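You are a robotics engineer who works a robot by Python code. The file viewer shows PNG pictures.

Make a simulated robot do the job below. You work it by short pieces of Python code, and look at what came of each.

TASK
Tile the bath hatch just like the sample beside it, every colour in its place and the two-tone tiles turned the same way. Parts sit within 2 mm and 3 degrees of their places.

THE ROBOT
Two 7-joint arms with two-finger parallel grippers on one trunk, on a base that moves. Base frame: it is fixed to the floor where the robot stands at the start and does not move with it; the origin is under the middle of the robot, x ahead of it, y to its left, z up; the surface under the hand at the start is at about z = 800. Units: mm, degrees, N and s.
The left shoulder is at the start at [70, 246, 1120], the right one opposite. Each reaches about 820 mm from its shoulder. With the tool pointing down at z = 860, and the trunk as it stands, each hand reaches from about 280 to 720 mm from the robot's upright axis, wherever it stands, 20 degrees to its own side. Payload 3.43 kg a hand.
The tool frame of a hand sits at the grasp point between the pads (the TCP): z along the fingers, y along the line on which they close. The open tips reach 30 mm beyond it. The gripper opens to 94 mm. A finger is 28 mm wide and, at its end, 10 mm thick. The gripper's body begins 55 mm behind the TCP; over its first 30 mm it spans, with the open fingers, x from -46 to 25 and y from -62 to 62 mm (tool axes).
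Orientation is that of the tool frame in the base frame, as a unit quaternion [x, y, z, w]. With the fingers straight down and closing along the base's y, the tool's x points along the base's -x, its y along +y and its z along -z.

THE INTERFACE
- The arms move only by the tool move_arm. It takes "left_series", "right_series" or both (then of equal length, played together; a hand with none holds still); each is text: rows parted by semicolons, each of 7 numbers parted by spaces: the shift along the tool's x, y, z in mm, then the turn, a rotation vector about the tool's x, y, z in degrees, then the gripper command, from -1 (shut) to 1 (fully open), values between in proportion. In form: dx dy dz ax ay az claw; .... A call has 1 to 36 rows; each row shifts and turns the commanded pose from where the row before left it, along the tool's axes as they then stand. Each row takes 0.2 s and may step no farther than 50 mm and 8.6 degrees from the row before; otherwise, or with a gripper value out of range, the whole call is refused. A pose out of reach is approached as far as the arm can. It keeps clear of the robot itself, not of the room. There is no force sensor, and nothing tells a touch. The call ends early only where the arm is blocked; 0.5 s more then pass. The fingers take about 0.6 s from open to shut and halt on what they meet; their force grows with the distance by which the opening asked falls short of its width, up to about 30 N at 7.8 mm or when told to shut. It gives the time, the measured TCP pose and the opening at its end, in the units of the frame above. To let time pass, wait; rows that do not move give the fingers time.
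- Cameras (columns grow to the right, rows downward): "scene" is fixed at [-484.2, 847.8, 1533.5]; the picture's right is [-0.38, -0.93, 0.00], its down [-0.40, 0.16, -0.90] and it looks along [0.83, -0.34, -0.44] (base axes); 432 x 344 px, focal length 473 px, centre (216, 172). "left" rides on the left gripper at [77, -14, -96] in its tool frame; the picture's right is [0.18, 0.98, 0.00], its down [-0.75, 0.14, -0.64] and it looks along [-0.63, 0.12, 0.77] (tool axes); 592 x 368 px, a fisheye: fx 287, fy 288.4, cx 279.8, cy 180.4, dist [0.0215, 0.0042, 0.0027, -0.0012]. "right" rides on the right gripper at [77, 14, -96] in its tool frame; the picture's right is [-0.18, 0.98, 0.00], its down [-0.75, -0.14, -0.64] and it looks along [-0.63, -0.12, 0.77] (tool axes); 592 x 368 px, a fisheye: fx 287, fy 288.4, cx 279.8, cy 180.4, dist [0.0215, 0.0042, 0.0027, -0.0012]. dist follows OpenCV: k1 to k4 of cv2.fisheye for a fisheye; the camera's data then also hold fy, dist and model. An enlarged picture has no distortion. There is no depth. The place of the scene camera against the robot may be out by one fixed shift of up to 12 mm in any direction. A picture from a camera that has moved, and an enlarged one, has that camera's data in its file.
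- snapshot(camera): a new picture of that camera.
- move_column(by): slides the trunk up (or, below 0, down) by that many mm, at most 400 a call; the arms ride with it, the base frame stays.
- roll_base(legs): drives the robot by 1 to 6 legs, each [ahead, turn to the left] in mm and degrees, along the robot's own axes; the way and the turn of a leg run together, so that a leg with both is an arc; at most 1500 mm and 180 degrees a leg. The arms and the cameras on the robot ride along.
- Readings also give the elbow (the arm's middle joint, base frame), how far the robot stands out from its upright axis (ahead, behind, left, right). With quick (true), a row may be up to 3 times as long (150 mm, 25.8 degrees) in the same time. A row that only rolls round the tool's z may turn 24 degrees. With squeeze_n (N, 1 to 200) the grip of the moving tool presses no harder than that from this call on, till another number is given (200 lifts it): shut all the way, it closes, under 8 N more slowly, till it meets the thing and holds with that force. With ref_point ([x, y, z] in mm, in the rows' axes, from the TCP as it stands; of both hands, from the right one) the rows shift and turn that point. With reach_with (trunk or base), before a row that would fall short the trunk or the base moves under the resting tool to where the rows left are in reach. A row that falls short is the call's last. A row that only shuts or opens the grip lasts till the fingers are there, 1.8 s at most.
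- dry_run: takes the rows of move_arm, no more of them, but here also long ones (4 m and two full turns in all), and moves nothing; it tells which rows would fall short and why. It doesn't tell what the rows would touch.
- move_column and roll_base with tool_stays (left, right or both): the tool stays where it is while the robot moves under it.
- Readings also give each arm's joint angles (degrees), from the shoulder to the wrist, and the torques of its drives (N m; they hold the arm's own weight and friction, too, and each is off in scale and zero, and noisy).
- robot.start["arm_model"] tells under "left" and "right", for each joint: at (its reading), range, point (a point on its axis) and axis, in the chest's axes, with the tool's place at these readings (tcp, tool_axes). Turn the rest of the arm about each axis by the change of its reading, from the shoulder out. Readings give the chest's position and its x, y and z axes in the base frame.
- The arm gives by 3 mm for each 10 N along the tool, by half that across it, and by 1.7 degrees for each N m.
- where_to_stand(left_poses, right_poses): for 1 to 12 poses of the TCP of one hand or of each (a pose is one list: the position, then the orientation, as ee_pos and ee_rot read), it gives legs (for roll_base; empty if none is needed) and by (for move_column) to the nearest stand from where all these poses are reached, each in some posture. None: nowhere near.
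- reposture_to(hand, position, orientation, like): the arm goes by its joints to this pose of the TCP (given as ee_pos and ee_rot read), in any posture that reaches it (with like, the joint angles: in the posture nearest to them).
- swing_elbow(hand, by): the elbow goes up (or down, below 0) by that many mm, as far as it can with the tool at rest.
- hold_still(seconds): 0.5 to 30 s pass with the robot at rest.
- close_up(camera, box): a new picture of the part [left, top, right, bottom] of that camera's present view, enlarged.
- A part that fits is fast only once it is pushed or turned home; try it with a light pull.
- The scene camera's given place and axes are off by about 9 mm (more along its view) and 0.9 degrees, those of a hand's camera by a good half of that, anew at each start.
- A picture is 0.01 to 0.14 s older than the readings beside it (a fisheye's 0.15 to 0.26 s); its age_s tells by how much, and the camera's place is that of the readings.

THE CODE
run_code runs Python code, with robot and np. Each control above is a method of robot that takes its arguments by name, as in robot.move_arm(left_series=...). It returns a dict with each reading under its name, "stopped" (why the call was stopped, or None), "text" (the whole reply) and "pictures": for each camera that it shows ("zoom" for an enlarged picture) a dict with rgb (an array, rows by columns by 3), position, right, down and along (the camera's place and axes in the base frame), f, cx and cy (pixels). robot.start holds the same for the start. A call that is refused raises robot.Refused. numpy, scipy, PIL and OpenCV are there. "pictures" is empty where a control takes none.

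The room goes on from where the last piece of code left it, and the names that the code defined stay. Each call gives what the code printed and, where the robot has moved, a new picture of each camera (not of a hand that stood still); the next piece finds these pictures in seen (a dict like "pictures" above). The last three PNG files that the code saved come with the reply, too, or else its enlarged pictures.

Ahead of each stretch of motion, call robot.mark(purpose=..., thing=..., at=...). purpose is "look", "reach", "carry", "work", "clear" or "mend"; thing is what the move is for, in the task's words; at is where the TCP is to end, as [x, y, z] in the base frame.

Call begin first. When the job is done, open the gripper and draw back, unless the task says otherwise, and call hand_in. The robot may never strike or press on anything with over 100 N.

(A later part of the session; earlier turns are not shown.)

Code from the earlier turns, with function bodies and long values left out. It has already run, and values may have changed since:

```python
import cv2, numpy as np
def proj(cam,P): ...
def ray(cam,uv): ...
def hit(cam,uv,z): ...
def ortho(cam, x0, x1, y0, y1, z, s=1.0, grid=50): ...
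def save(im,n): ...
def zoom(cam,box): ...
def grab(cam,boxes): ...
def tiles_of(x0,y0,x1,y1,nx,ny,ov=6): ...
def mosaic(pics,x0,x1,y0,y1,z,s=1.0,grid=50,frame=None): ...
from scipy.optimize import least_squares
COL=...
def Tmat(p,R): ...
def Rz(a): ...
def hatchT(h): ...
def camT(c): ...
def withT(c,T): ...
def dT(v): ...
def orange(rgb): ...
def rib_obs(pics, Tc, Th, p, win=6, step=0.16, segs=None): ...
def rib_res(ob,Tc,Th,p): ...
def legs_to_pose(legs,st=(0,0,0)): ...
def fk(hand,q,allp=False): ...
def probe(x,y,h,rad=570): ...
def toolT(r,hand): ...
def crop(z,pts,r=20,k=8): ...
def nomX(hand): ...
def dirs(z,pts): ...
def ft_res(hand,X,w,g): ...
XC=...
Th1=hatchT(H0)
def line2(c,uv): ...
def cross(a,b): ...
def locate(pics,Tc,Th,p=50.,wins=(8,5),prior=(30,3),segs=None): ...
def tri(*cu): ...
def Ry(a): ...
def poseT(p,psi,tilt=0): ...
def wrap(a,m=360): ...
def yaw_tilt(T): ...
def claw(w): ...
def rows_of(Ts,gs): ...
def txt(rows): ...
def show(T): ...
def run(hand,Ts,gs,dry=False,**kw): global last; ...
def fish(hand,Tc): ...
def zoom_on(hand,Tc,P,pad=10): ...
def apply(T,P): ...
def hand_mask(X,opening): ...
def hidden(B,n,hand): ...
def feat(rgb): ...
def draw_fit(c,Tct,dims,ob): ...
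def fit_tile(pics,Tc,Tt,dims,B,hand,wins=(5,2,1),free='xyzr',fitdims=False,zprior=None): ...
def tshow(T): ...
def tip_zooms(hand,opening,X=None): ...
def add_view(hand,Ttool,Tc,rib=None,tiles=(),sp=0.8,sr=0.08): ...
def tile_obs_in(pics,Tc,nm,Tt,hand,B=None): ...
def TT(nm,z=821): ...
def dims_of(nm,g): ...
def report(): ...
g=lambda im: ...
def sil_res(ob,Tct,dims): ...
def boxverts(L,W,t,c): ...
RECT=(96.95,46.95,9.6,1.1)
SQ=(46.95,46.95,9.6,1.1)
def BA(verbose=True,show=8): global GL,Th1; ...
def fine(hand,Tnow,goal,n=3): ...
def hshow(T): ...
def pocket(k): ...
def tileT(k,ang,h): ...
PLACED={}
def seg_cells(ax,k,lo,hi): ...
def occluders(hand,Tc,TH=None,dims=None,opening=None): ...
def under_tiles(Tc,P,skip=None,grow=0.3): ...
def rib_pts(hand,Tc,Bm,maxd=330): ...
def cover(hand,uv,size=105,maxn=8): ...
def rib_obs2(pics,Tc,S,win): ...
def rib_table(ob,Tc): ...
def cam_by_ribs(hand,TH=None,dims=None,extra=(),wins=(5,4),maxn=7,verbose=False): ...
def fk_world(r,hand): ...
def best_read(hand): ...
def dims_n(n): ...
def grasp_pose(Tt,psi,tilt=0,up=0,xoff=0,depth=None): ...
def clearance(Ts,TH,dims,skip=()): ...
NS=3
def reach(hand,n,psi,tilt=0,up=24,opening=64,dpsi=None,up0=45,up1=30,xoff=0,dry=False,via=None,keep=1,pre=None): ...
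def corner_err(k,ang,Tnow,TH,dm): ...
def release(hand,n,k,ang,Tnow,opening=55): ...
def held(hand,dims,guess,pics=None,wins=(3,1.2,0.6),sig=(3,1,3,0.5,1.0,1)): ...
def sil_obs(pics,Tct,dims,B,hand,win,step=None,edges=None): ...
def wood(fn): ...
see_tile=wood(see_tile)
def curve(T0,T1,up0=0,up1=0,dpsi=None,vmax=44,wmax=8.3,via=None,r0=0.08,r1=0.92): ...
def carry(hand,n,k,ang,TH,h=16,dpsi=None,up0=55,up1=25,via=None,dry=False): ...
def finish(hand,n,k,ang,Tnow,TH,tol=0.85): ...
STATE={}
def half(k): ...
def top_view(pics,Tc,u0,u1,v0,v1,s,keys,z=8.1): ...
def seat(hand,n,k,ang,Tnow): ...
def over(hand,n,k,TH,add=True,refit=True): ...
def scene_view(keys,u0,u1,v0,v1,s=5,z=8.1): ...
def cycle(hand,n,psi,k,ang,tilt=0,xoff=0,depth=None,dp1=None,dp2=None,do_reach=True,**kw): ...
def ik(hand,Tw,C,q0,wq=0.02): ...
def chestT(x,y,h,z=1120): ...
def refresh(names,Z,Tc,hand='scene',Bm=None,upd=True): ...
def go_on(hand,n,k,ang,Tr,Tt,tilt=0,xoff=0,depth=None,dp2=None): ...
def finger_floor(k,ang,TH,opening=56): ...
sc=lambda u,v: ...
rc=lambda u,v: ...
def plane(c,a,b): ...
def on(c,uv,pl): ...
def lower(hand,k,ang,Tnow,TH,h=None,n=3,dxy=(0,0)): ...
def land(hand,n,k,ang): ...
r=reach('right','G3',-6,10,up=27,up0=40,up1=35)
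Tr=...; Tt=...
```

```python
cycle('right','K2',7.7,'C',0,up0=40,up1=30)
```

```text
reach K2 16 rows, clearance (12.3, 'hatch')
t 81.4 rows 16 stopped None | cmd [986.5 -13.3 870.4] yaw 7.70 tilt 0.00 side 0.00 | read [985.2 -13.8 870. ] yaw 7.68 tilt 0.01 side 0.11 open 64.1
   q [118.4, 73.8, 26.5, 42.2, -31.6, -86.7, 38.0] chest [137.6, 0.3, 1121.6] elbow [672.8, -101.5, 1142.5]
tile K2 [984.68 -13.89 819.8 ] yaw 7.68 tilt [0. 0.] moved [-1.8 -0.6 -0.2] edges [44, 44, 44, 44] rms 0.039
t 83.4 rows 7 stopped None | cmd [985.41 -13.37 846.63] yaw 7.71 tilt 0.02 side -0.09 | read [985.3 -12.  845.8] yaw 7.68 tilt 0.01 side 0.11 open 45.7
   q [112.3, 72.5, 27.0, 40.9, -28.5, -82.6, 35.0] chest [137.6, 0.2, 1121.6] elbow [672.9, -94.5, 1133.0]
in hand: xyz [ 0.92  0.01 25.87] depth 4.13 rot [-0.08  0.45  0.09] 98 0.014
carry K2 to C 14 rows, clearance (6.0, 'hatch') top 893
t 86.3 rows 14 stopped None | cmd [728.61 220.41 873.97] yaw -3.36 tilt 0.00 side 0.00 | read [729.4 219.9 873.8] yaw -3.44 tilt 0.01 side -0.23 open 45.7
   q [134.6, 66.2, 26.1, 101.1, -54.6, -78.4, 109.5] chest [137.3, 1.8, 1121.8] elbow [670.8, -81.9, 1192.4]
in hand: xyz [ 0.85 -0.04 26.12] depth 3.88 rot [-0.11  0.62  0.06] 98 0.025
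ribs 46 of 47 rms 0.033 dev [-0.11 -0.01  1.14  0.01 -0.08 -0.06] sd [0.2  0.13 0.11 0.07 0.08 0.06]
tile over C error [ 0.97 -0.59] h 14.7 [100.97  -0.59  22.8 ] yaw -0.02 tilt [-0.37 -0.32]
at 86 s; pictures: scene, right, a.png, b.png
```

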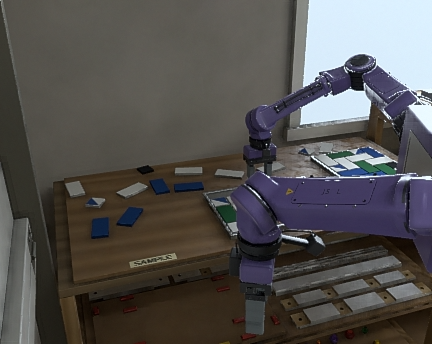

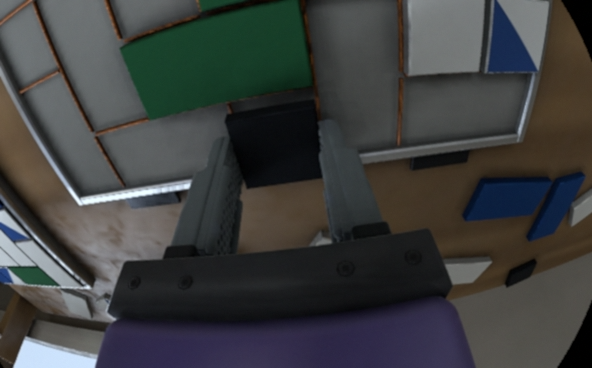

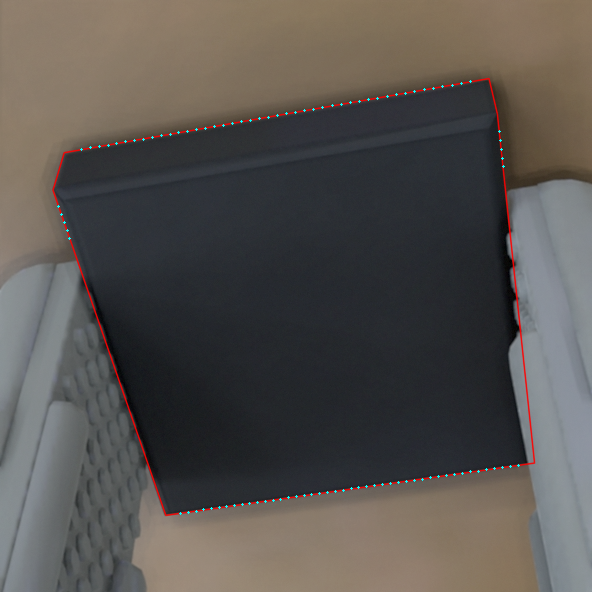

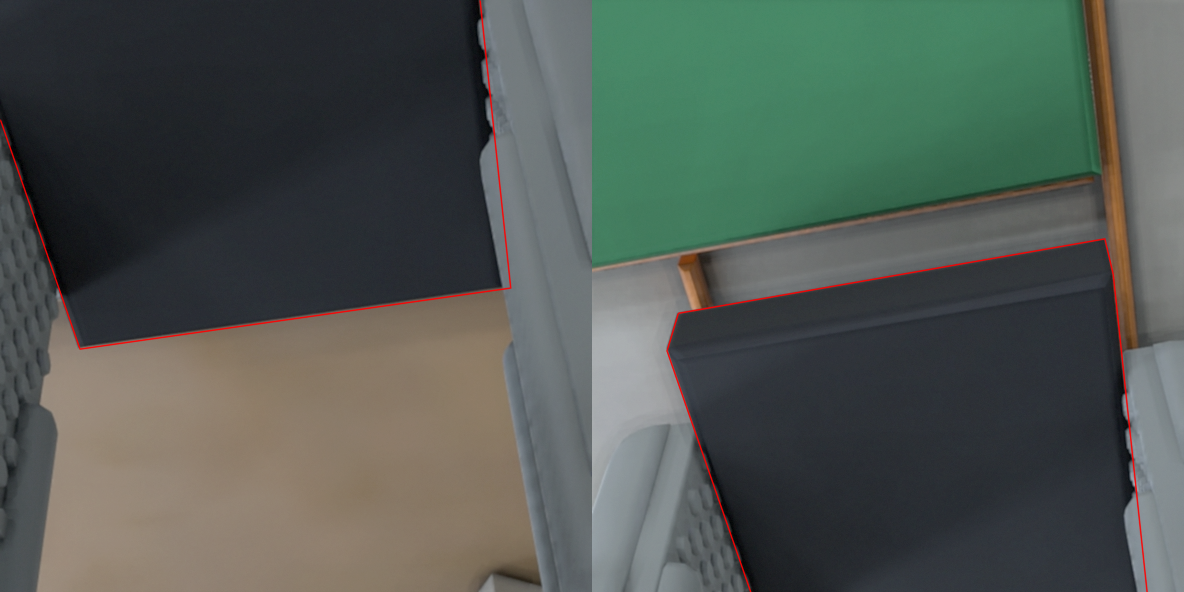

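```python
land('right','K2','C',0)
```

```text
lower to h 2.7
t 88.5 rows 6 stopped None | cmd [728.07 220.82 861.97] yaw -3.35 tilt 0.00 side 0.00 | read [728.1 220.5 862.2] yaw -3.44 tilt 0.01 side -0.23 open 45.7
   q [132.8, 65.4, 26.0, 100.8, -55.5, -76.0, 109.0] chest [137.4, 1.8, 1121.8] elbow [669.3, -77.1, 1190.1]
in hand: xyz [ 1.15  0.11 25.82] depth 4.18 rot [0.   0.36 0.29] 79 0.25
ribs 43 of 46 rms 0.026 dev [-0.02  0.45  0.7  -0.01 -0.07 -0.06] sd [0.19 0.14 0.11 0.08 0.07 0.07]
tile over C error [-0.45  0.41] h 3.53 [99.55  0.41 11.63] yaw -0.02 tilt [-0.37 -0.3 ]
corner error 0.52
t 89.5 rows 3 stopped None | cmd [728.07 220.82 861.97] yaw -3.35 tilt 0.00 side 0.00 | read [727.5 220.5 862.5] yaw -3.44 tilt -0.10 side -0.35 open 54.7
   q [132.6, 65.3, 26.0, 100.6, -55.4, -75.9, 108.8] chest [137.4, 1.8, 1121.8] elbow [669.3, -77.1, 1190.1]
ribs 43 of 46 rms 0.029 dev [-0.89  0.75  1.66 -0.07 -0.1  -0.04] sd [0.2  0.14 0.12 0.08 0.08 0.07]
at 90 s; pictures: scene, right, b.png, c.png
```

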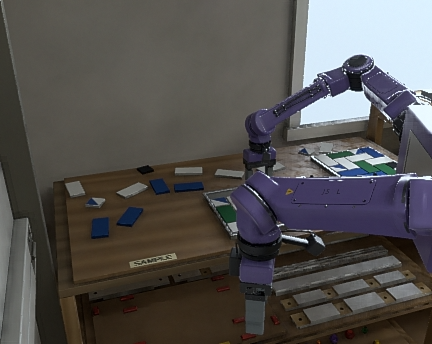

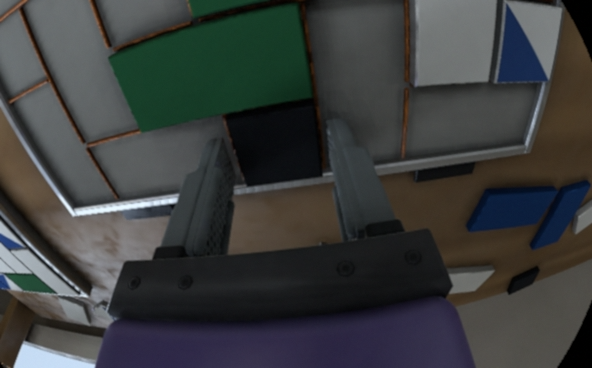

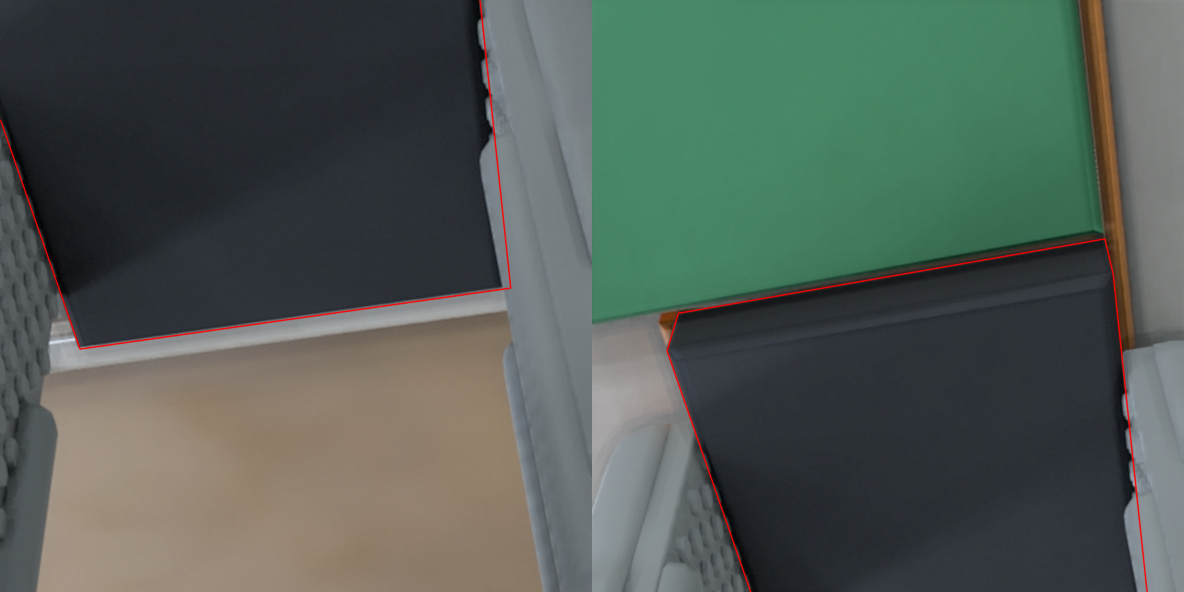

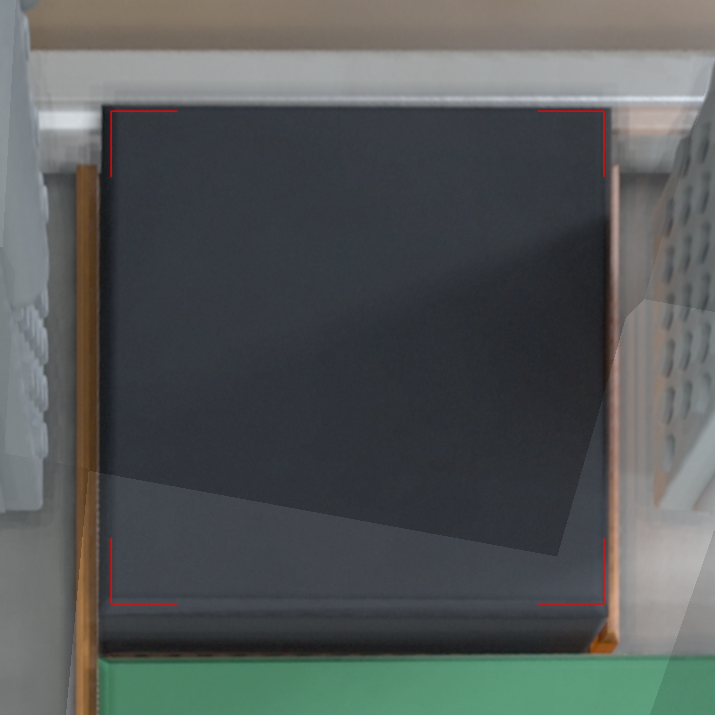

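```python
cycle('right','W8',-37.7,'E',0,up0=40,up1=30)
```

```text
reach W8 17 rows, clearance (12.1, 'hatch')
t 93.0 rows 17 stopped None | cmd [ 957.  -189.   870.4] yaw -37.70 tilt 0.00 side 0.00 | read [ 956.5 -191.3  869.2] yaw -37.92 tilt 0.07 side -0.22 open 64.0
   q [149.3, 110.0, 53.2, 51.5, -77.5, -116.5, 84.9] chest [137.7, 0.0, 1119.6] elbow [620.9, -208.2, 1043.1]
tile W8 [ 956.04 -188.66  820.51] yaw -38.49 tilt [0. 0.] moved [-1.   0.3  0.5] edges [43, 16, 21, 46] rms 0.187
t 94.9 rows 7 stopped None | cmd [ 956.36 -186.6   847.98] yaw -38.31 tilt -0.05 side 0.14 | read [ 956.7 -189.1  847.5] yaw -38.28 tilt 0.11 side 0.04 open 46.3
   q [149.7, 110.5, 49.5, 50.7, -78.0, -111.9, 83.2] chest [137.6, -0.1, 1119.6] elbow [622.5, -208.4, 1039.7]
in hand: xyz [ 0.17 -0.04 27.3 ] depth 2.70 rot [-0.09 -0.5  -0.11] 70 0.06
carry W8 to E 15 rows, clearance (5.7, 'hatch') top 900
t 98.0 rows 15 stopped None | cmd [694.34  72.18 875.39] yaw -3.17 tilt 0.00 side 0.00 | read [694.5  72.6 873.6] yaw -3.09 tilt 0.00 side -0.11 open 46.3
   q [134.1, 117.6, 45.9, 126.2, -65.3, -121.9, 121.5] chest [138.3, 0.4, 1119.9] elbow [585.8, -244.7, 1024.6]
in hand: xyz [ 0.13 -0.04 27.43] depth 2.57 rot [-0.1  -0.13 -0.13] 81 0.014
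ribs 22 of 24 rms 0.033 dev [-0.53 -0.56 -0.8   0.04  0.1   0.33] sd [0.12 0.16 0.41 0.11 0.12 0.07]
tile over E error [ 0.63 -0.19] h 15.01 [  75.63 -150.19   23.11] yaw -0.26 tilt [ 0.4  -0.24]
at 98 s; pictures: scene, right, a.png, b.png
```

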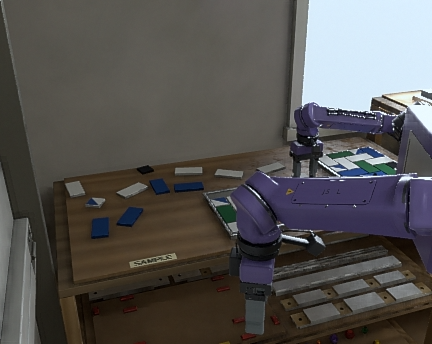

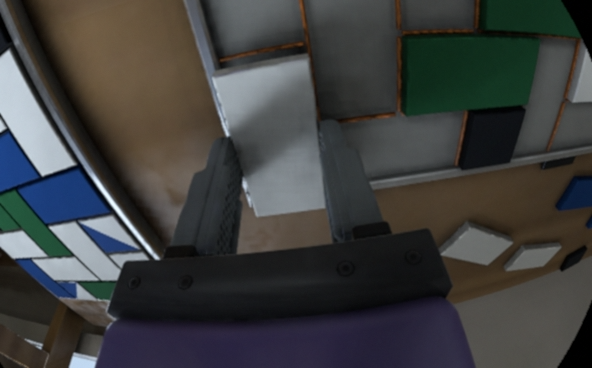

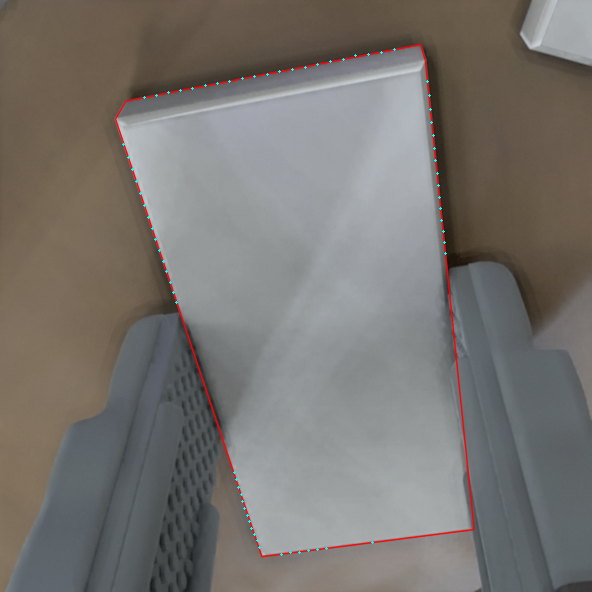

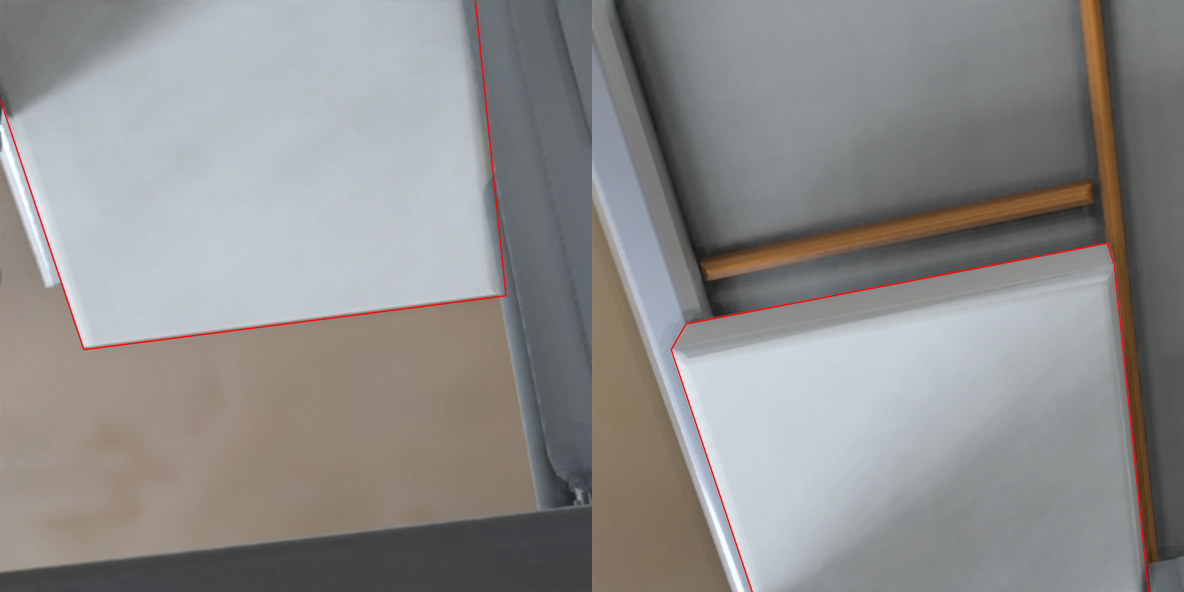

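```python
land('right','W8','E',0)
```

```text
lower to h 2.7
t 99.3 rows 6 stopped None | cmd [694.05  72.32 863.08] yaw -2.98 tilt 0.00 side -0.00 | read [694.9  72.4 862.2] yaw -2.98 tilt -0.11 side -0.23 open 46.3
   q [134.3, 118.2, 43.8, 125.7, -68.2, -119.7, 119.7] chest [138.4, 0.4, 1119.9] elbow [588.7, -245.6, 1021.1]
in hand: xyz [ 0.11 -0.04 27.46] depth 2.54 rot [-0.11 -0.11 -0.14] 82 0.012
ribs 15 of 17 rms 0.022 dev [ 0.31 -0.73  0.54 -0.01  0.02  0.02] sd [0.33 0.15 0.53 0.12 0.1  0.11]
tile over E error [ 0.18 -0.59] h 2.27 [  75.18 -150.59   10.37] yaw 0.17 tilt [ 0.37 -0.31]
corner error 0.79
t 100.3 rows 3 stopped None | cmd [694.05  72.32 863.08] yaw -2.98 tilt 0.00 side -0.00 | read [694.9  72.5 862.2] yaw -2.98 tilt 0.01 side -0.23 open 55.3
   q [134.3, 118.2, 43.7, 125.6, -68.2, -119.7, 119.6] chest [138.2, 0.4, 1119.9] elbow [588.7, -245.6, 1021.1]
ribs 14 of 16 rms 0.027 dev [ 0.22 -0.74  0.5  -0.01  0.08  0.06] sd [0.35 0.16 0.54 0.13 0.11 0.13]
at 100 s; pictures: scene, right, b.png, c.png
```

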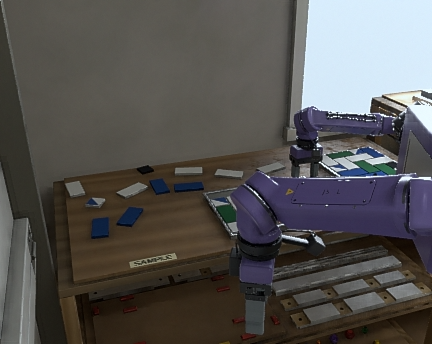

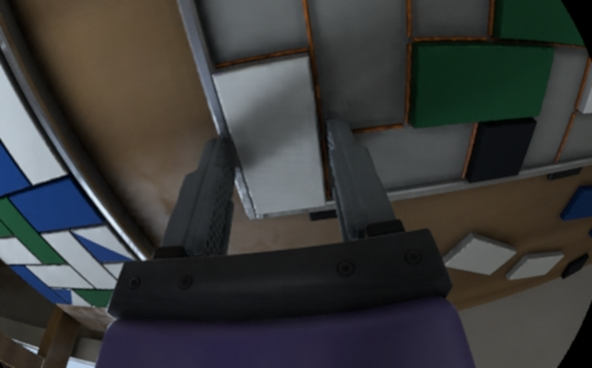

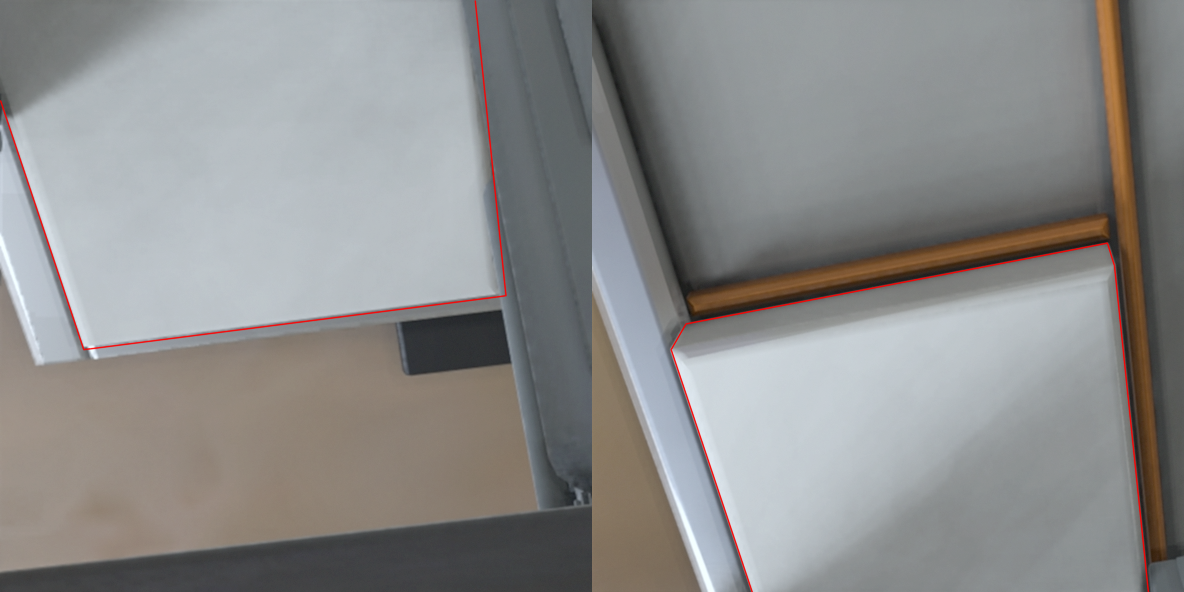

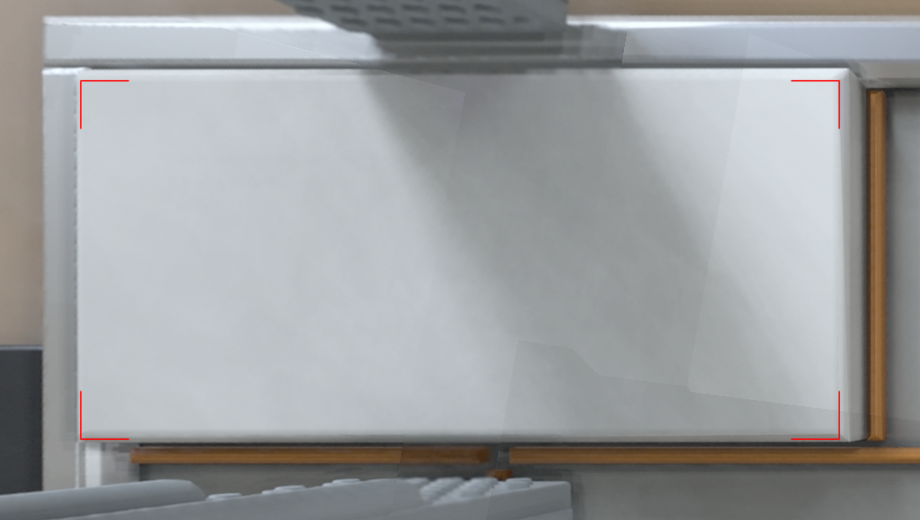

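```python
OFF=dict(J=(0.07,0.06,-0.1),Q=(-0.3,0,-0.3),F=(1.05,0.3,0),G=(0.1,-0.5,0.1),K=(0.05,0.1,0.2),H=(-0.3,0.6,0.2),C=(-0.1,0.3,0),E=(0.1,-0.65,0.1))
def laidT(k,d=(0,0,0)):
    uv,hor=pocket(k);o=np.array(OFF.get(k,(0,0,0)))+d;return Th1@Tmat([uv[0]+o[0],uv[1]+o[1],8.1],Rz((90 if hor else 0)+o[2]))
def laid_dims(k): return SQ if COL[k] in('black','two') else RECT
def far_edges(k,Tc):
    o=apply(np.linalg.inv(laidT(k)),Tc[:3,3]);L,W=laid_dims(k)[:2];t=[(L/2-o[0])/o[2],(W/2+o[1])/o[2],(L/2+o[0])/o[2],(W/2-o[1])/o[2]]
    return [i for i in range(4) if 0.03<t[i]<1.7]
def laid_pts(hand,Tc,Bm,skip=()):
    out=[]
    for k in PLACED:
        if k in skip: continue
        V=boxverts(*laid_dims(k))[2::4]
        for e in far_edges(k,Tc):
            a,b=((0,1),(1,3),(3,2),(2,0))[e];out.append(apply(laidT(k),V[a]+(V[b]-V[a])*np.linspace(0.1,0.9,6)[:,None]))
    if not out: return np.zeros((0,3))
    P=np.vstack(out);Q=apply(np.linalg.inv(Tc),P);d=np.linalg.norm(Q,axis=1);ok=(Q[:,2]>0.55*d)&(d<280);P=P[ok];Q=Q[ok]
    uv=proj(fish(hand,Tc),P);return P[~hidden(Bm,Q[:,:2]/Q[:,2:],hand)&(uv[:,0]>3)&(uv[:,0]<589)&(uv[:,1]>3)]
def cam_by_ribs(hand,TH=None,dims=None,extra=(),wins=(5,4),maxn=8,verbose=False,Z=None,use=('rib','tile'),skip=()):
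    Tr=best_read(hand);X=XC[hand];Tc=Tr@X;Bm=occluders(hand,Tc,TH,dims);S,P=rib_pts(hand,Tc,Bm)
    if Z is None:
        PP_=np.vstack([apply(Th1,P).reshape(-1,3),laid_pts(hand,Tc,Bm,skip)]);Z=grab(hand,cover(hand,proj(fish(hand,Tc),PP_),maxn=max(maxn,7)))+list(extra)
    Zs=sorted(Z,key=lambda c:-c['f']);v=np.zeros(6);keys=[k for k in PLACED if k not in skip and 'tile' in use];dk=np.zeros((len(keys),3))
    ob=np.zeros((0,7));TO={}
    for it,(win,tw) in enumerate(((5,None if len(S)>25 and 'rib' in use else 2.0),(4,1.0),(4,0.7))):
        Tv=Tr@dT(v)@X
        if 'rib' in use and len(S): ob=rib_obs2(Z,Tv,S,win)
        TO={}
        if tw:
            for i,k in enumerate(keys):
                if np.linalg.norm(laidT(k)[:3,3]-Tv[:3,3])>290: continue
                o=sil_obs(Zs,np.linalg.inv(Tv)@laidT(k,dk[i]),laid_dims(k),Bm,hand,tw,step=3,edges=far_edges(k,Tv))
                if len(o)>=4: TO[k]=o
        act=[i for i,k in enumerate(keys) if k in TO]
        def f(x):
            C=Tr@dT(x[:6])@X;Ci=np.linalg.inv(C);R=[x[:3]/1.5,x[3:6]/0.13]
            if len(ob): R.append(np.tanh(rib_res(ob,C,Th1,50.)/1.5)*1.5/(0.1*np.sqrt(max(2,len(ob)/15))))
            for j,i in enumerate(act):
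                k=keys[i];d=x[6+3*j:9+3*j];o=TO[k];sc_=max(0.5,tw*0.6)
                R+=[np.arctan(sil_res(o,Ci@laidT(k,d),laid_dims(k))/sc_)*sc_/(0.25*np.sqrt(len(o)/3)),d/[0.35,0.35,0.3]]
            return np.concatenate(R)
        r_=least_squares(f,np.r_[v,dk[act].ravel()]);v=r_.x[:6];dk[act]=r_.x[6:].reshape(-1,3)
    Tv=Tr@dT(v)@X;sd=np.sqrt(np.diag(np.linalg.inv(r_.jac.T@r_.jac)))[:6]
    print('ribs',len(ob),'rms',rib_res(ob,Tv,Th1,50.).std().round(3) if len(ob) else '-','tiles',''.join(TO),'dev',v.round(2),'sd',sd[:3].round(2))
    if verbose:
        for k,o in TO.items():
            i=keys.index(k);res=sil_res(o,np.linalg.inv(Tv)@laidT(k,dk[i]),laid_dims(k));print('   ',k,dk[i].round(2),[(int((o[:,2]==e).sum()),round(float(np.median(res[o[:,2]==e])),2),round(float(res[o[:,2]==e].std()),2)) for e in np.unique(o[:,2])])
    STATE['Z']=Z;STATE['sd']=sd
    return Tr@dT(v),ob,Z
Tn,ob,Z=cam_by_ribs('right',verbose=True)
cam_by_ribs('right',Z=Z,use=('rib',));cam_by_ribs('right',Z=Z,use=('tile',),verbose=True);
```

```text
ribs 15 rms 0.02 tiles KHCE dev [ 0.4  -0.29  0.44 -0.09  0.05  0.03] sd [0.25 0.13 0.38]
    K [-0.42  0.   -0.21] [(18, -0.13, 0.13)]
    H [0.16 0.09 0.09] [(13, 0.08, 0.01), (31, 0.02, 0.1)]
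    C [ 0.23  0.22 -0.02] [(14, 0.13, 0.05), (14, 0.12, 0.04)]
    E [ 0.05  0.04 -0.01] [(31, -0.06, 0.15), (13, 0.07, 0.02), (31, -0.09, 0.3)]
ribs 15 rms 0.017 tiles  dev [ 0.55 -0.24  0.11 -0.01  0.04  0.02] sd [0.31 0.16 0.51]
ribs 0 rms - tiles KHCE dev [ 0.21 -0.17  0.58 -0.    0.04  0.03] sd [0.4  0.35 0.4 ]
    K [-0.33 -0.   -0.19] [(18, -0.11, 0.13)]
    H [ 0.14 -0.09  0.11] [(13, -0.08, 0.01), (31, 0.02, 0.12)]
    C [ 0.13  0.   -0.02] [(14, -0.01, 0.05), (14, 0.07, 0.03)]
    E [ 0.07  0.1  -0.01] [(31, -0.05, 0.15), (13, 0.1, 0.02), (29, -0.14, 0.29)]
at 100 s; pictures: 538_zoom.png, 539_zoom.png, 540_zoom.png
```

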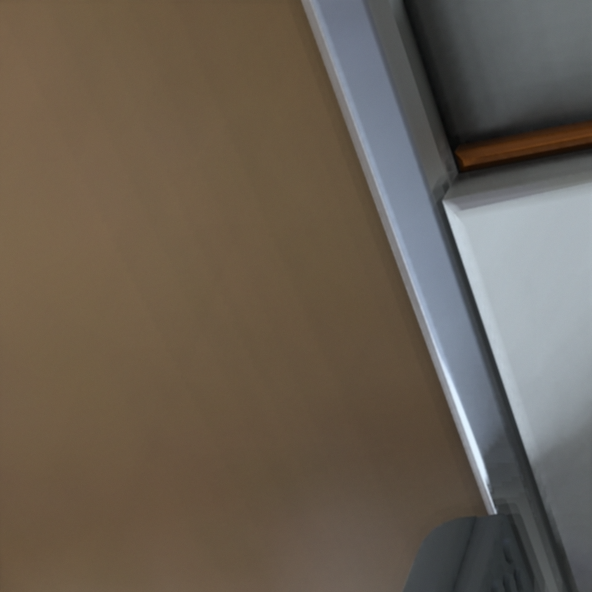

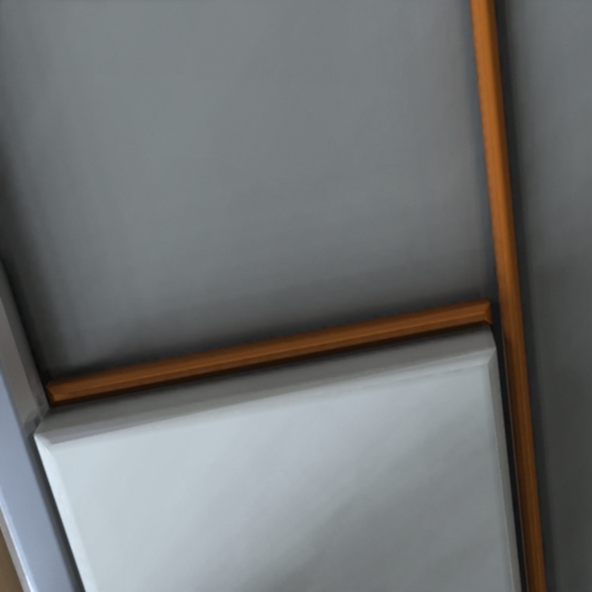

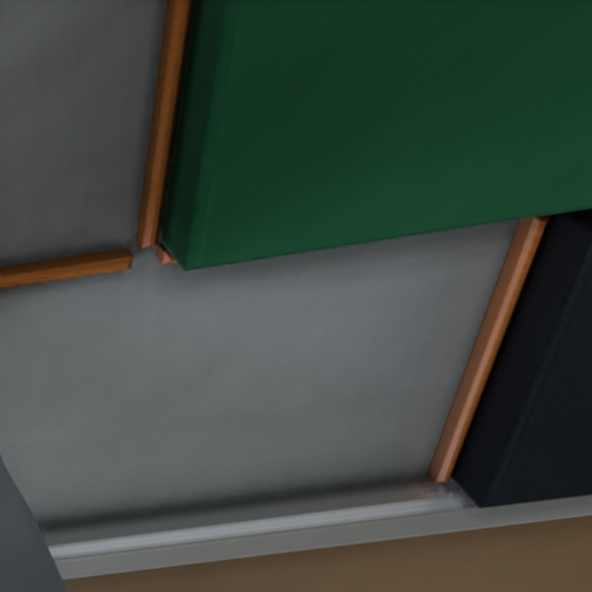

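```python
def seat(hand,n,k,ang,Tnow):
    dm=dims_n(n);M=np.linalg.inv(Th1)@Tnow@STATE['TH'];e=M[:2,3]-pocket(k)[0]
    OFF[k]=(float(np.clip(e[0],-1,1)),float(np.clip(e[1],-1,1)),float(wrap(np.degrees(np.arctan2(M[1,0],M[0,0])),90)))
    PLACED[k]=dict(src=n);G=np.linalg.inv(Tnow)@tileT(k,ang,0);V=boxverts(*dm);X=XC[hand]
    tp=[zoom_on(hand,X,apply(G,V[V[:,0]>0]),16),zoom_on(hand,X,apply(G,V[V[:,0]<0]),16),zoom_on(hand,X,apply(G,V),22)]
    Tn,ob,Z=cam_by_ribs(hand,None,None,tp,skip=(k,));Tv=Tn@X;Bm=occluders(hand,Tv);d=np.zeros(3)
    for tw in (1.0,0.7):
        o=sil_obs(tp,np.linalg.inv(Tv)@laidT(k,d),dm,Bm,hand,tw,step=2,edges=far_edges(k,Tv))
        d=least_squares(lambda d:np.r_[np.arctan(sil_res(o,np.linalg.inv(Tv)@laidT(k,d),dm)/0.5)*0.5/(0.25*np.sqrt(len(o)/4)),d/0.5],d).x
    res=sil_res(o,np.linalg.inv(Tv)@laidT(k,d),dm);OFF[k]=tuple(np.round(np.array(OFF[k])+d,2).tolist())
    print('SEAT',k,'offset',OFF[k],'edges',[(int((o[:,2]==e).sum()),round(float(np.median(res[o[:,2]==e])),2)) for e in np.unique(o[:,2])])
    uv,_=pocket(k);hu,hv=half(k);s=7 if max(hu,hv)>30 else 8
    im=top_view(Z,Tv,uv[0]-hu-9,uv[0]+hu+9,uv[1]-hv-9,uv[1]+hv+9,s,[k])
    save(im if im.shape[0]<=im.shape[1] else np.ascontiguousarray(np.rot90(im)),'c.png');return True
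DEPTH=3.9
cycle('right','TT2',27.3,'R',0,up0=45,up1=30)
```

```text
reach TT2 14 rows, clearance (13.8, 'hatch')
t 103.2 rows 14 stopped None | cmd [955.1 -97.8 870.1] yaw 27.30 tilt 0.00 side 0.00 | read [ 954.7 -100.7  868.7] yaw 27.18 tilt -0.03 side -0.11 open 63.8
   q [152.2, 105.2, 38.3, 59.0, -70.4, -111.1, 30.7] chest [138.3, 0.5, 1123.1] elbow [632.1, -197.5, 1061.9]
tile TT2 [953.77 -96.83 819.58] yaw 27.22 tilt [0. 0.] moved [-1.3  1.  -0.4] edges [44, 44, 44, 44] rms 0.115
t 105.1 rows 7 stopped None | cmd [953.6  -94.64 846.85] yaw 27.27 tilt 0.00 side 0.08 | read [954.2 -97.  844.9] yaw 27.18 tilt -0.14 side -0.08 open 45.7
   q [152.8, 105.0, 33.0, 58.0, -70.6, -105.6, 28.3] chest [138.3, 0.5, 1123.1] elbow [632.3, -196.5, 1060.5]
in hand: xyz [ 0.68 -0.18 25.07] depth 4.93 rot [-1.01  0.5  -0.44] 98 0.061
carry TT2 to R 19 rows, clearance (5.6, 'hatch') top 892
t 109.0 rows 19 stopped None | cmd [531.56 281.96 873.17] yaw -2.83 tilt 0.00 side 0.00 | read [531.6 281.6 871.8] yaw -2.64 tilt -0.11 side -0.00 open 45.7
   q [120.3, 50.5, 45.8, 118.5, -60.6, -75.4, 143.9] chest [138.1, 0.2, 1120.6] elbow [659.0, 1.7, 1206.6]
in hand: xyz [ 0.11 -0.25 26.13] depth 3.87 rot [-0.81  0.5  -0.48] 97 0.052
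   NOTE: in-hand fit differs [ 0.58 -0.05 -1.05]
ribs 66 rms 0.069 tiles JQ dev [-0.18 -0.26  1.24  0.   -0.14  0.06] sd [0.16 0.09 0.16]
tile over R error [ 0.77 -0.64] h 13.32 [-99.23  49.36  21.42] yaw 0.14 tilt [-0.48 -0.97]
at 109 s; pictures: scene, right, a.png, b.png
```

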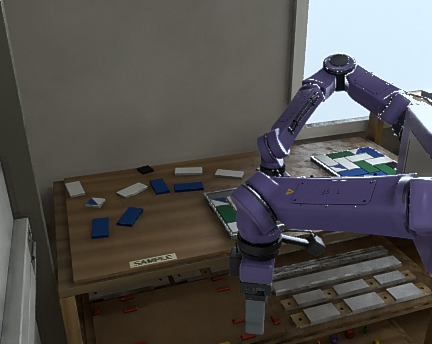

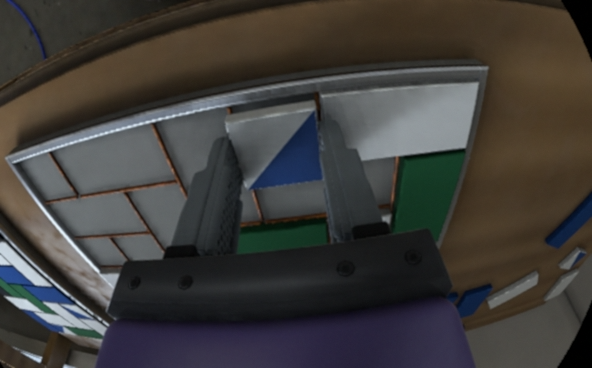

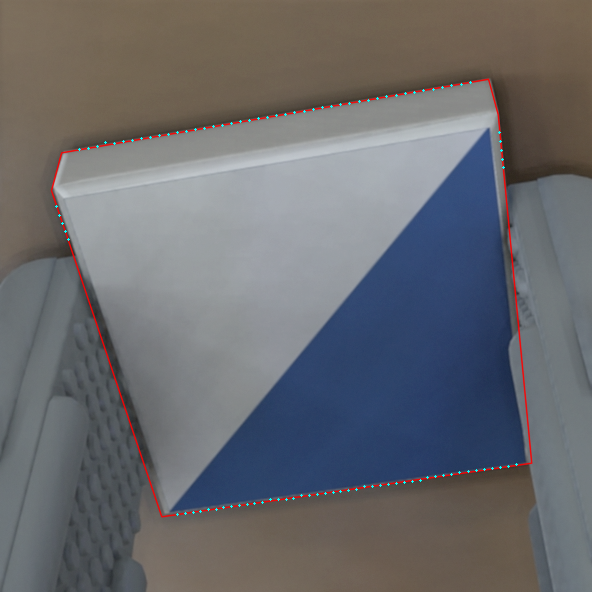

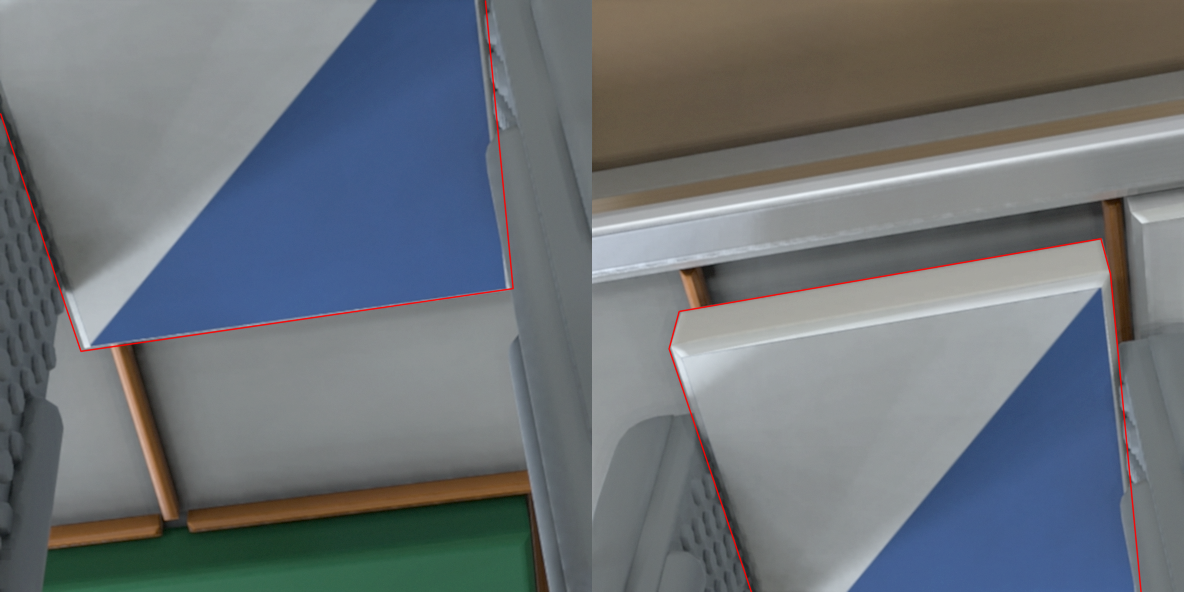

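```python
land('right','TT2','R',0)
```

```text
lower to h 6.48
t 110.3 rows 6 stopped None | cmd [531.19 282.3  866.34] yaw -2.93 tilt 0.00 side -0.00 | read [531.8 281.  863.8] yaw -3.09 tilt 0.00 side 0.00 open 45.7
   q [118.7, 50.4, 46.4, 118.3, -61.9, -75.1, 144.9] chest [138.2, 0.3, 1120.8] elbow [661.1, 8.3, 1201.1]
in hand: xyz [ 0.16 -0.2  26.02] depth 3.98 rot [-0.83  0.57 -0.47] 96 0.046
   NOTE: in-hand fit differs [ 0.53  0.01 -0.94]
ribs 63 rms 0.051 tiles JQ dev [ 0.42  0.03  0.39  0.   -0.09  0.09] sd [0.16 0.09 0.15]
tile over R error [-0.3  -0.58] h 6.79 [-100.3    49.42   14.89] yaw -0.35 tilt [-0.44 -1.  ]
corner error 0.9
t 111.3 rows 3 stopped None | cmd [531.19 282.3  866.34] yaw -2.93 tilt 0.00 side -0.00 | read [531.8 281.2 863.7] yaw -3.09 tilt 0.00 side 0.00 open 54.9
   q [118.7, 50.4, 46.4, 118.3, -61.9, -75.1, 144.8] chest [138.1, 0.3, 1120.8] elbow [661.1, 8.3, 1201.1]
ribs 60 rms 0.065 tiles JQ dev [ 0.74  0.12  0.59 -0.   -0.14  0.06] sd [0.16 0.09 0.15]
SEAT R offset (0.18, -0.9, -0.23) edges [(20, -0.26), (21, 0.23), (22, -0.01)]
at 111 s; pictures: scene, right, b.png, c.png
```

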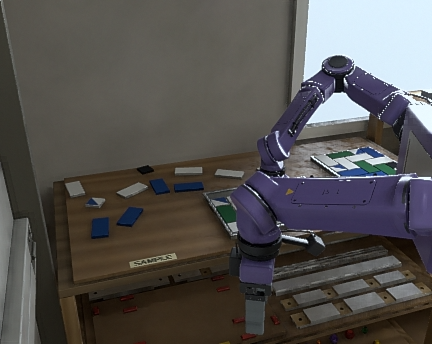

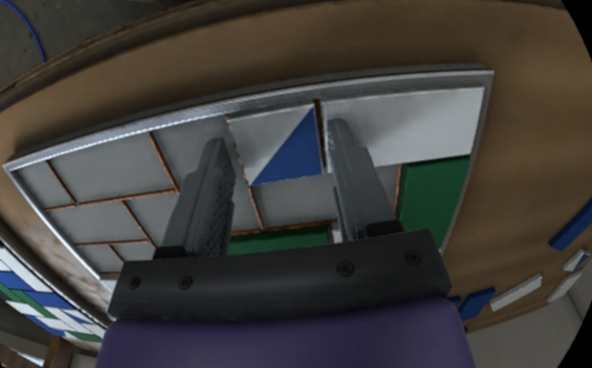

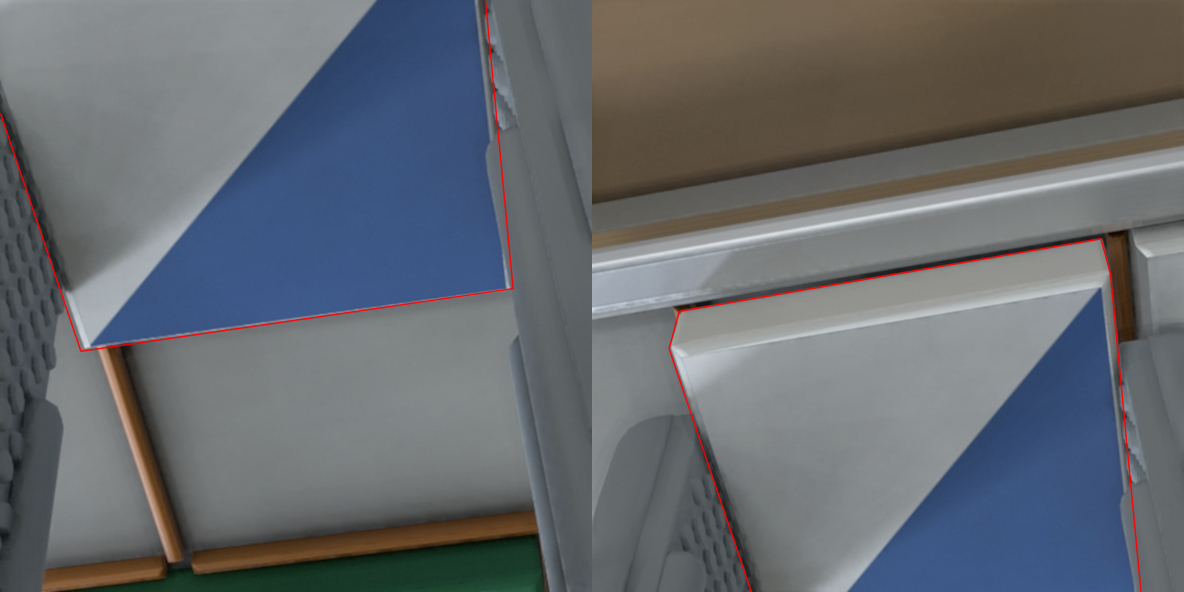

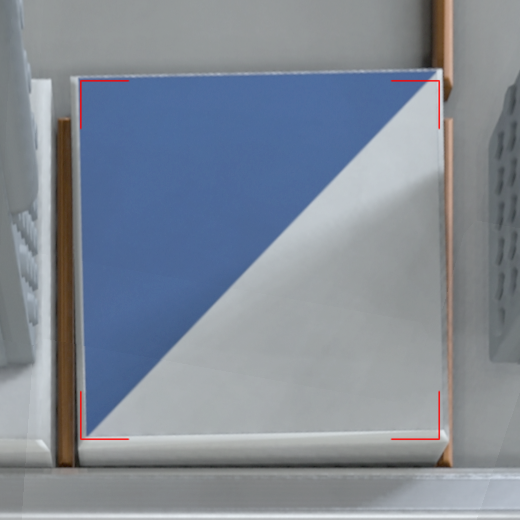

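```python
OFF['R']=(0.75,-0.3,1.1)
_fe=far_edges
def far_edges(k,Tc,force=False): return _fe(k,Tc) if (COL[k]!='two' or k==STATE.get('seating')) else []
_seat=seat
def seat(hand,n,k,ang,Tnow):
    STATE['seating']=k
    try: return _seat(hand,n,k,ang,Tnow)
    finally: STATE['seating']=None
cycle('right','W6',54.7,'N',90,up0=40,up1=30)
```

```text
reach W6 15 rows, clearance (16.4, 'hatch')
t 114.4 rows 15 stopped None | cmd [887.1 258.3 870.1] yaw 54.70 tilt 0.00 side 0.00 | read [885.3 257.9 868. ] yaw 54.51 tilt 0.15 side -0.21 open 63.7
   q [99.4, 52.8, 57.0, 49.5, -42.5, -89.1, 25.3] chest [138.2, 0.2, 1120.7] elbow [670.1, 11.5, 1137.6]
tile W6 [886.86 256.69 819.39] yaw 54.63 tilt [0. 0.] moved [-0.2 -1.6 -0.6] edges [46, 21, 21, 46] rms 0.048
t 116.4 rows 7 stopped None | cmd [887.96 257.33 846.77] yaw 54.79 tilt -0.09 side 0.19 | read [886.6 256.6 843.8] yaw 54.51 tilt -0.05 side 0.15 open 46.0
   q [96.1, 51.7, 56.8, 47.1, -41.7, -86.0, 22.5] chest [138.3, 0.3, 1120.7] elbow [670.9, 17.8, 1125.5]
in hand: xyz [-1.26 -0.02 24.24] depth 5.76 rot [-0.27 -0.1   0.12] 81 0.009
carry W6 to N 14 rows, clearance (6.0, 'hatch') top 892
t 119.3 rows 14 stopped None | cmd [582.12 302.66 872.34] yaw 86.60 tilt 0.00 side 0.00 | read [582.5 302.8 870.9] yaw 86.60 tilt -0.08 side -0.08 open 46.0
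   q [109.6, 55.1, 57.3, 109.0, -60.2, -84.3, 49.0] chest [137.1, -0.4, 1120.0] elbow [667.5, -4.1, 1163.7]
in hand: xyz [-1.22 -0.02 24.21] depth 5.79 rot [-0.29 -0.06  0.11] 81 0.015
ribs 14 rms 0.026 tiles QGKHC dev [-0.28 -0.71  1.27 -0.08 -0.04  0.03] sd [0.12 0.28 0.31]
tile over N error [ 0.94 -0.1 ] h 13.54 [-49.06  74.9   21.64] yaw 89.97 tilt [ 0.11 -0.27]
at 119 s; pictures: scene, right, a.png, b.png
```

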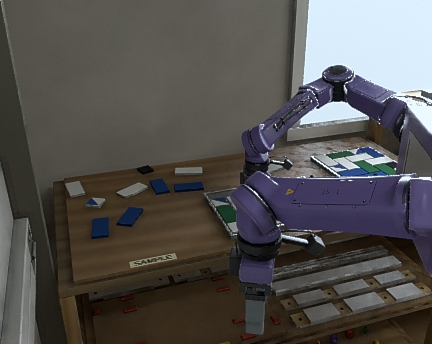

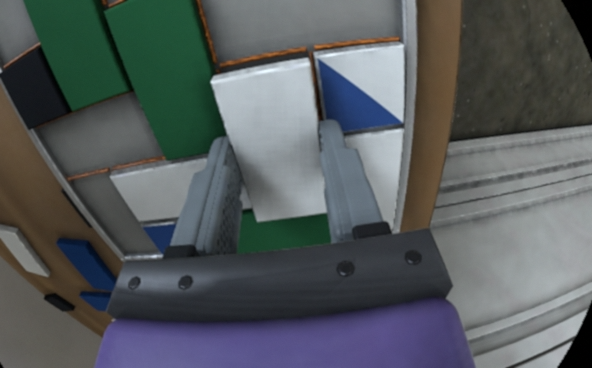

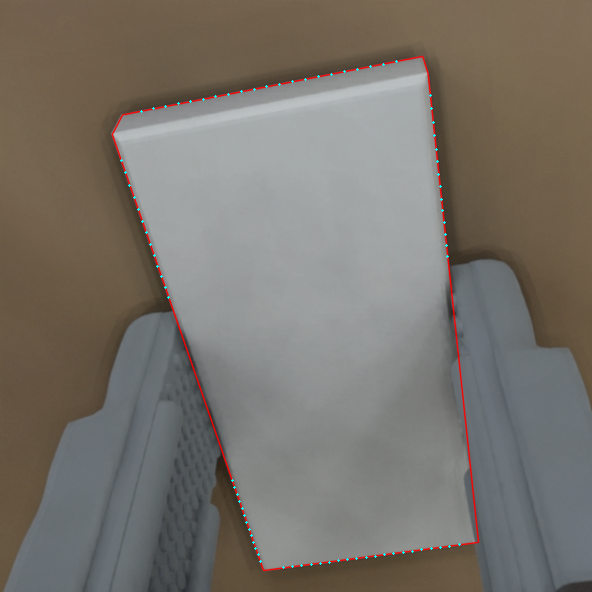

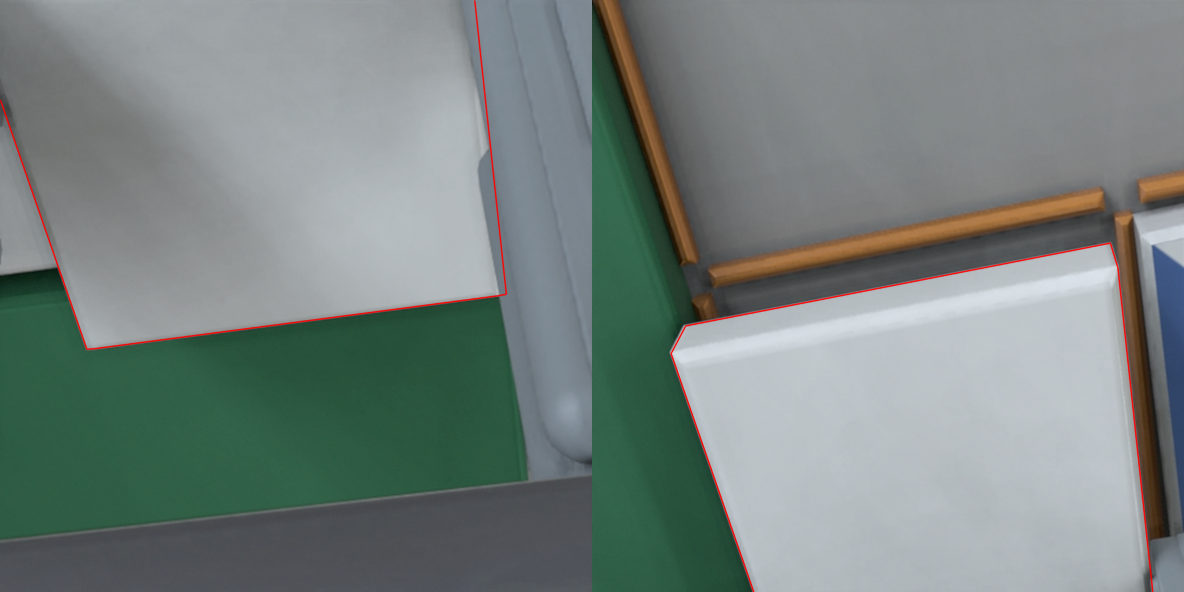

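```python
land('right','W6','N',90)
```

```text
lower to h 7.87
t 120.6 rows 6 stopped None | cmd [581.65 302.73 866.66] yaw 86.62 tilt 0.00 side 0.00 | read [581.3 302.7 865.1] yaw 86.60 tilt -0.08 side -0.08 open 46.0
   q [109.1, 54.9, 57.0, 109.0, -61.0, -83.5, 49.1] chest [137.1, -0.3, 1120.0] elbow [670.3, -7.3, 1163.2]
in hand: xyz [-1.21 -0.   24.19] depth 5.81 rot [-0.29 -0.05  0.11] 81 0.01
ribs 7 rms 0.065 tiles QGKHC dev [-0.26 -0.53  1.03 -0.11 -0.01  0.05] sd [0.28 0.29 0.31]
tile over N error [-0.22 -0.37] h 8.2 [-50.22  74.63  16.3 ] yaw 89.91 tilt [ 0.09 -0.27]
corner error 0.39
t 121.6 rows 3 stopped None | cmd [581.65 302.73 866.66] yaw 86.62 tilt 0.00 side 0.00 | read [581.3 302.8 865. ] yaw 86.60 tilt -0.08 side -0.08 open 55.1
   q [109.1, 54.8, 57.0, 108.9, -60.9, -83.5, 49.0] chest [137.0, -0.4, 1120.0] elbow [671.6, -1.3, 1165.1]
ribs 7 rms 0.065 tiles JQGKHC dev [-0.19 -0.75  1.25 -0.11 -0.02  0.06] sd [0.27 0.25 0.3 ]
SEAT N offset (-0.17, -0.12, 0.12) edges [(46, -0.17), (15, 0.72), (45, -0.17)]
at 122 s; pictures: scene, right, b.png, c.png
```

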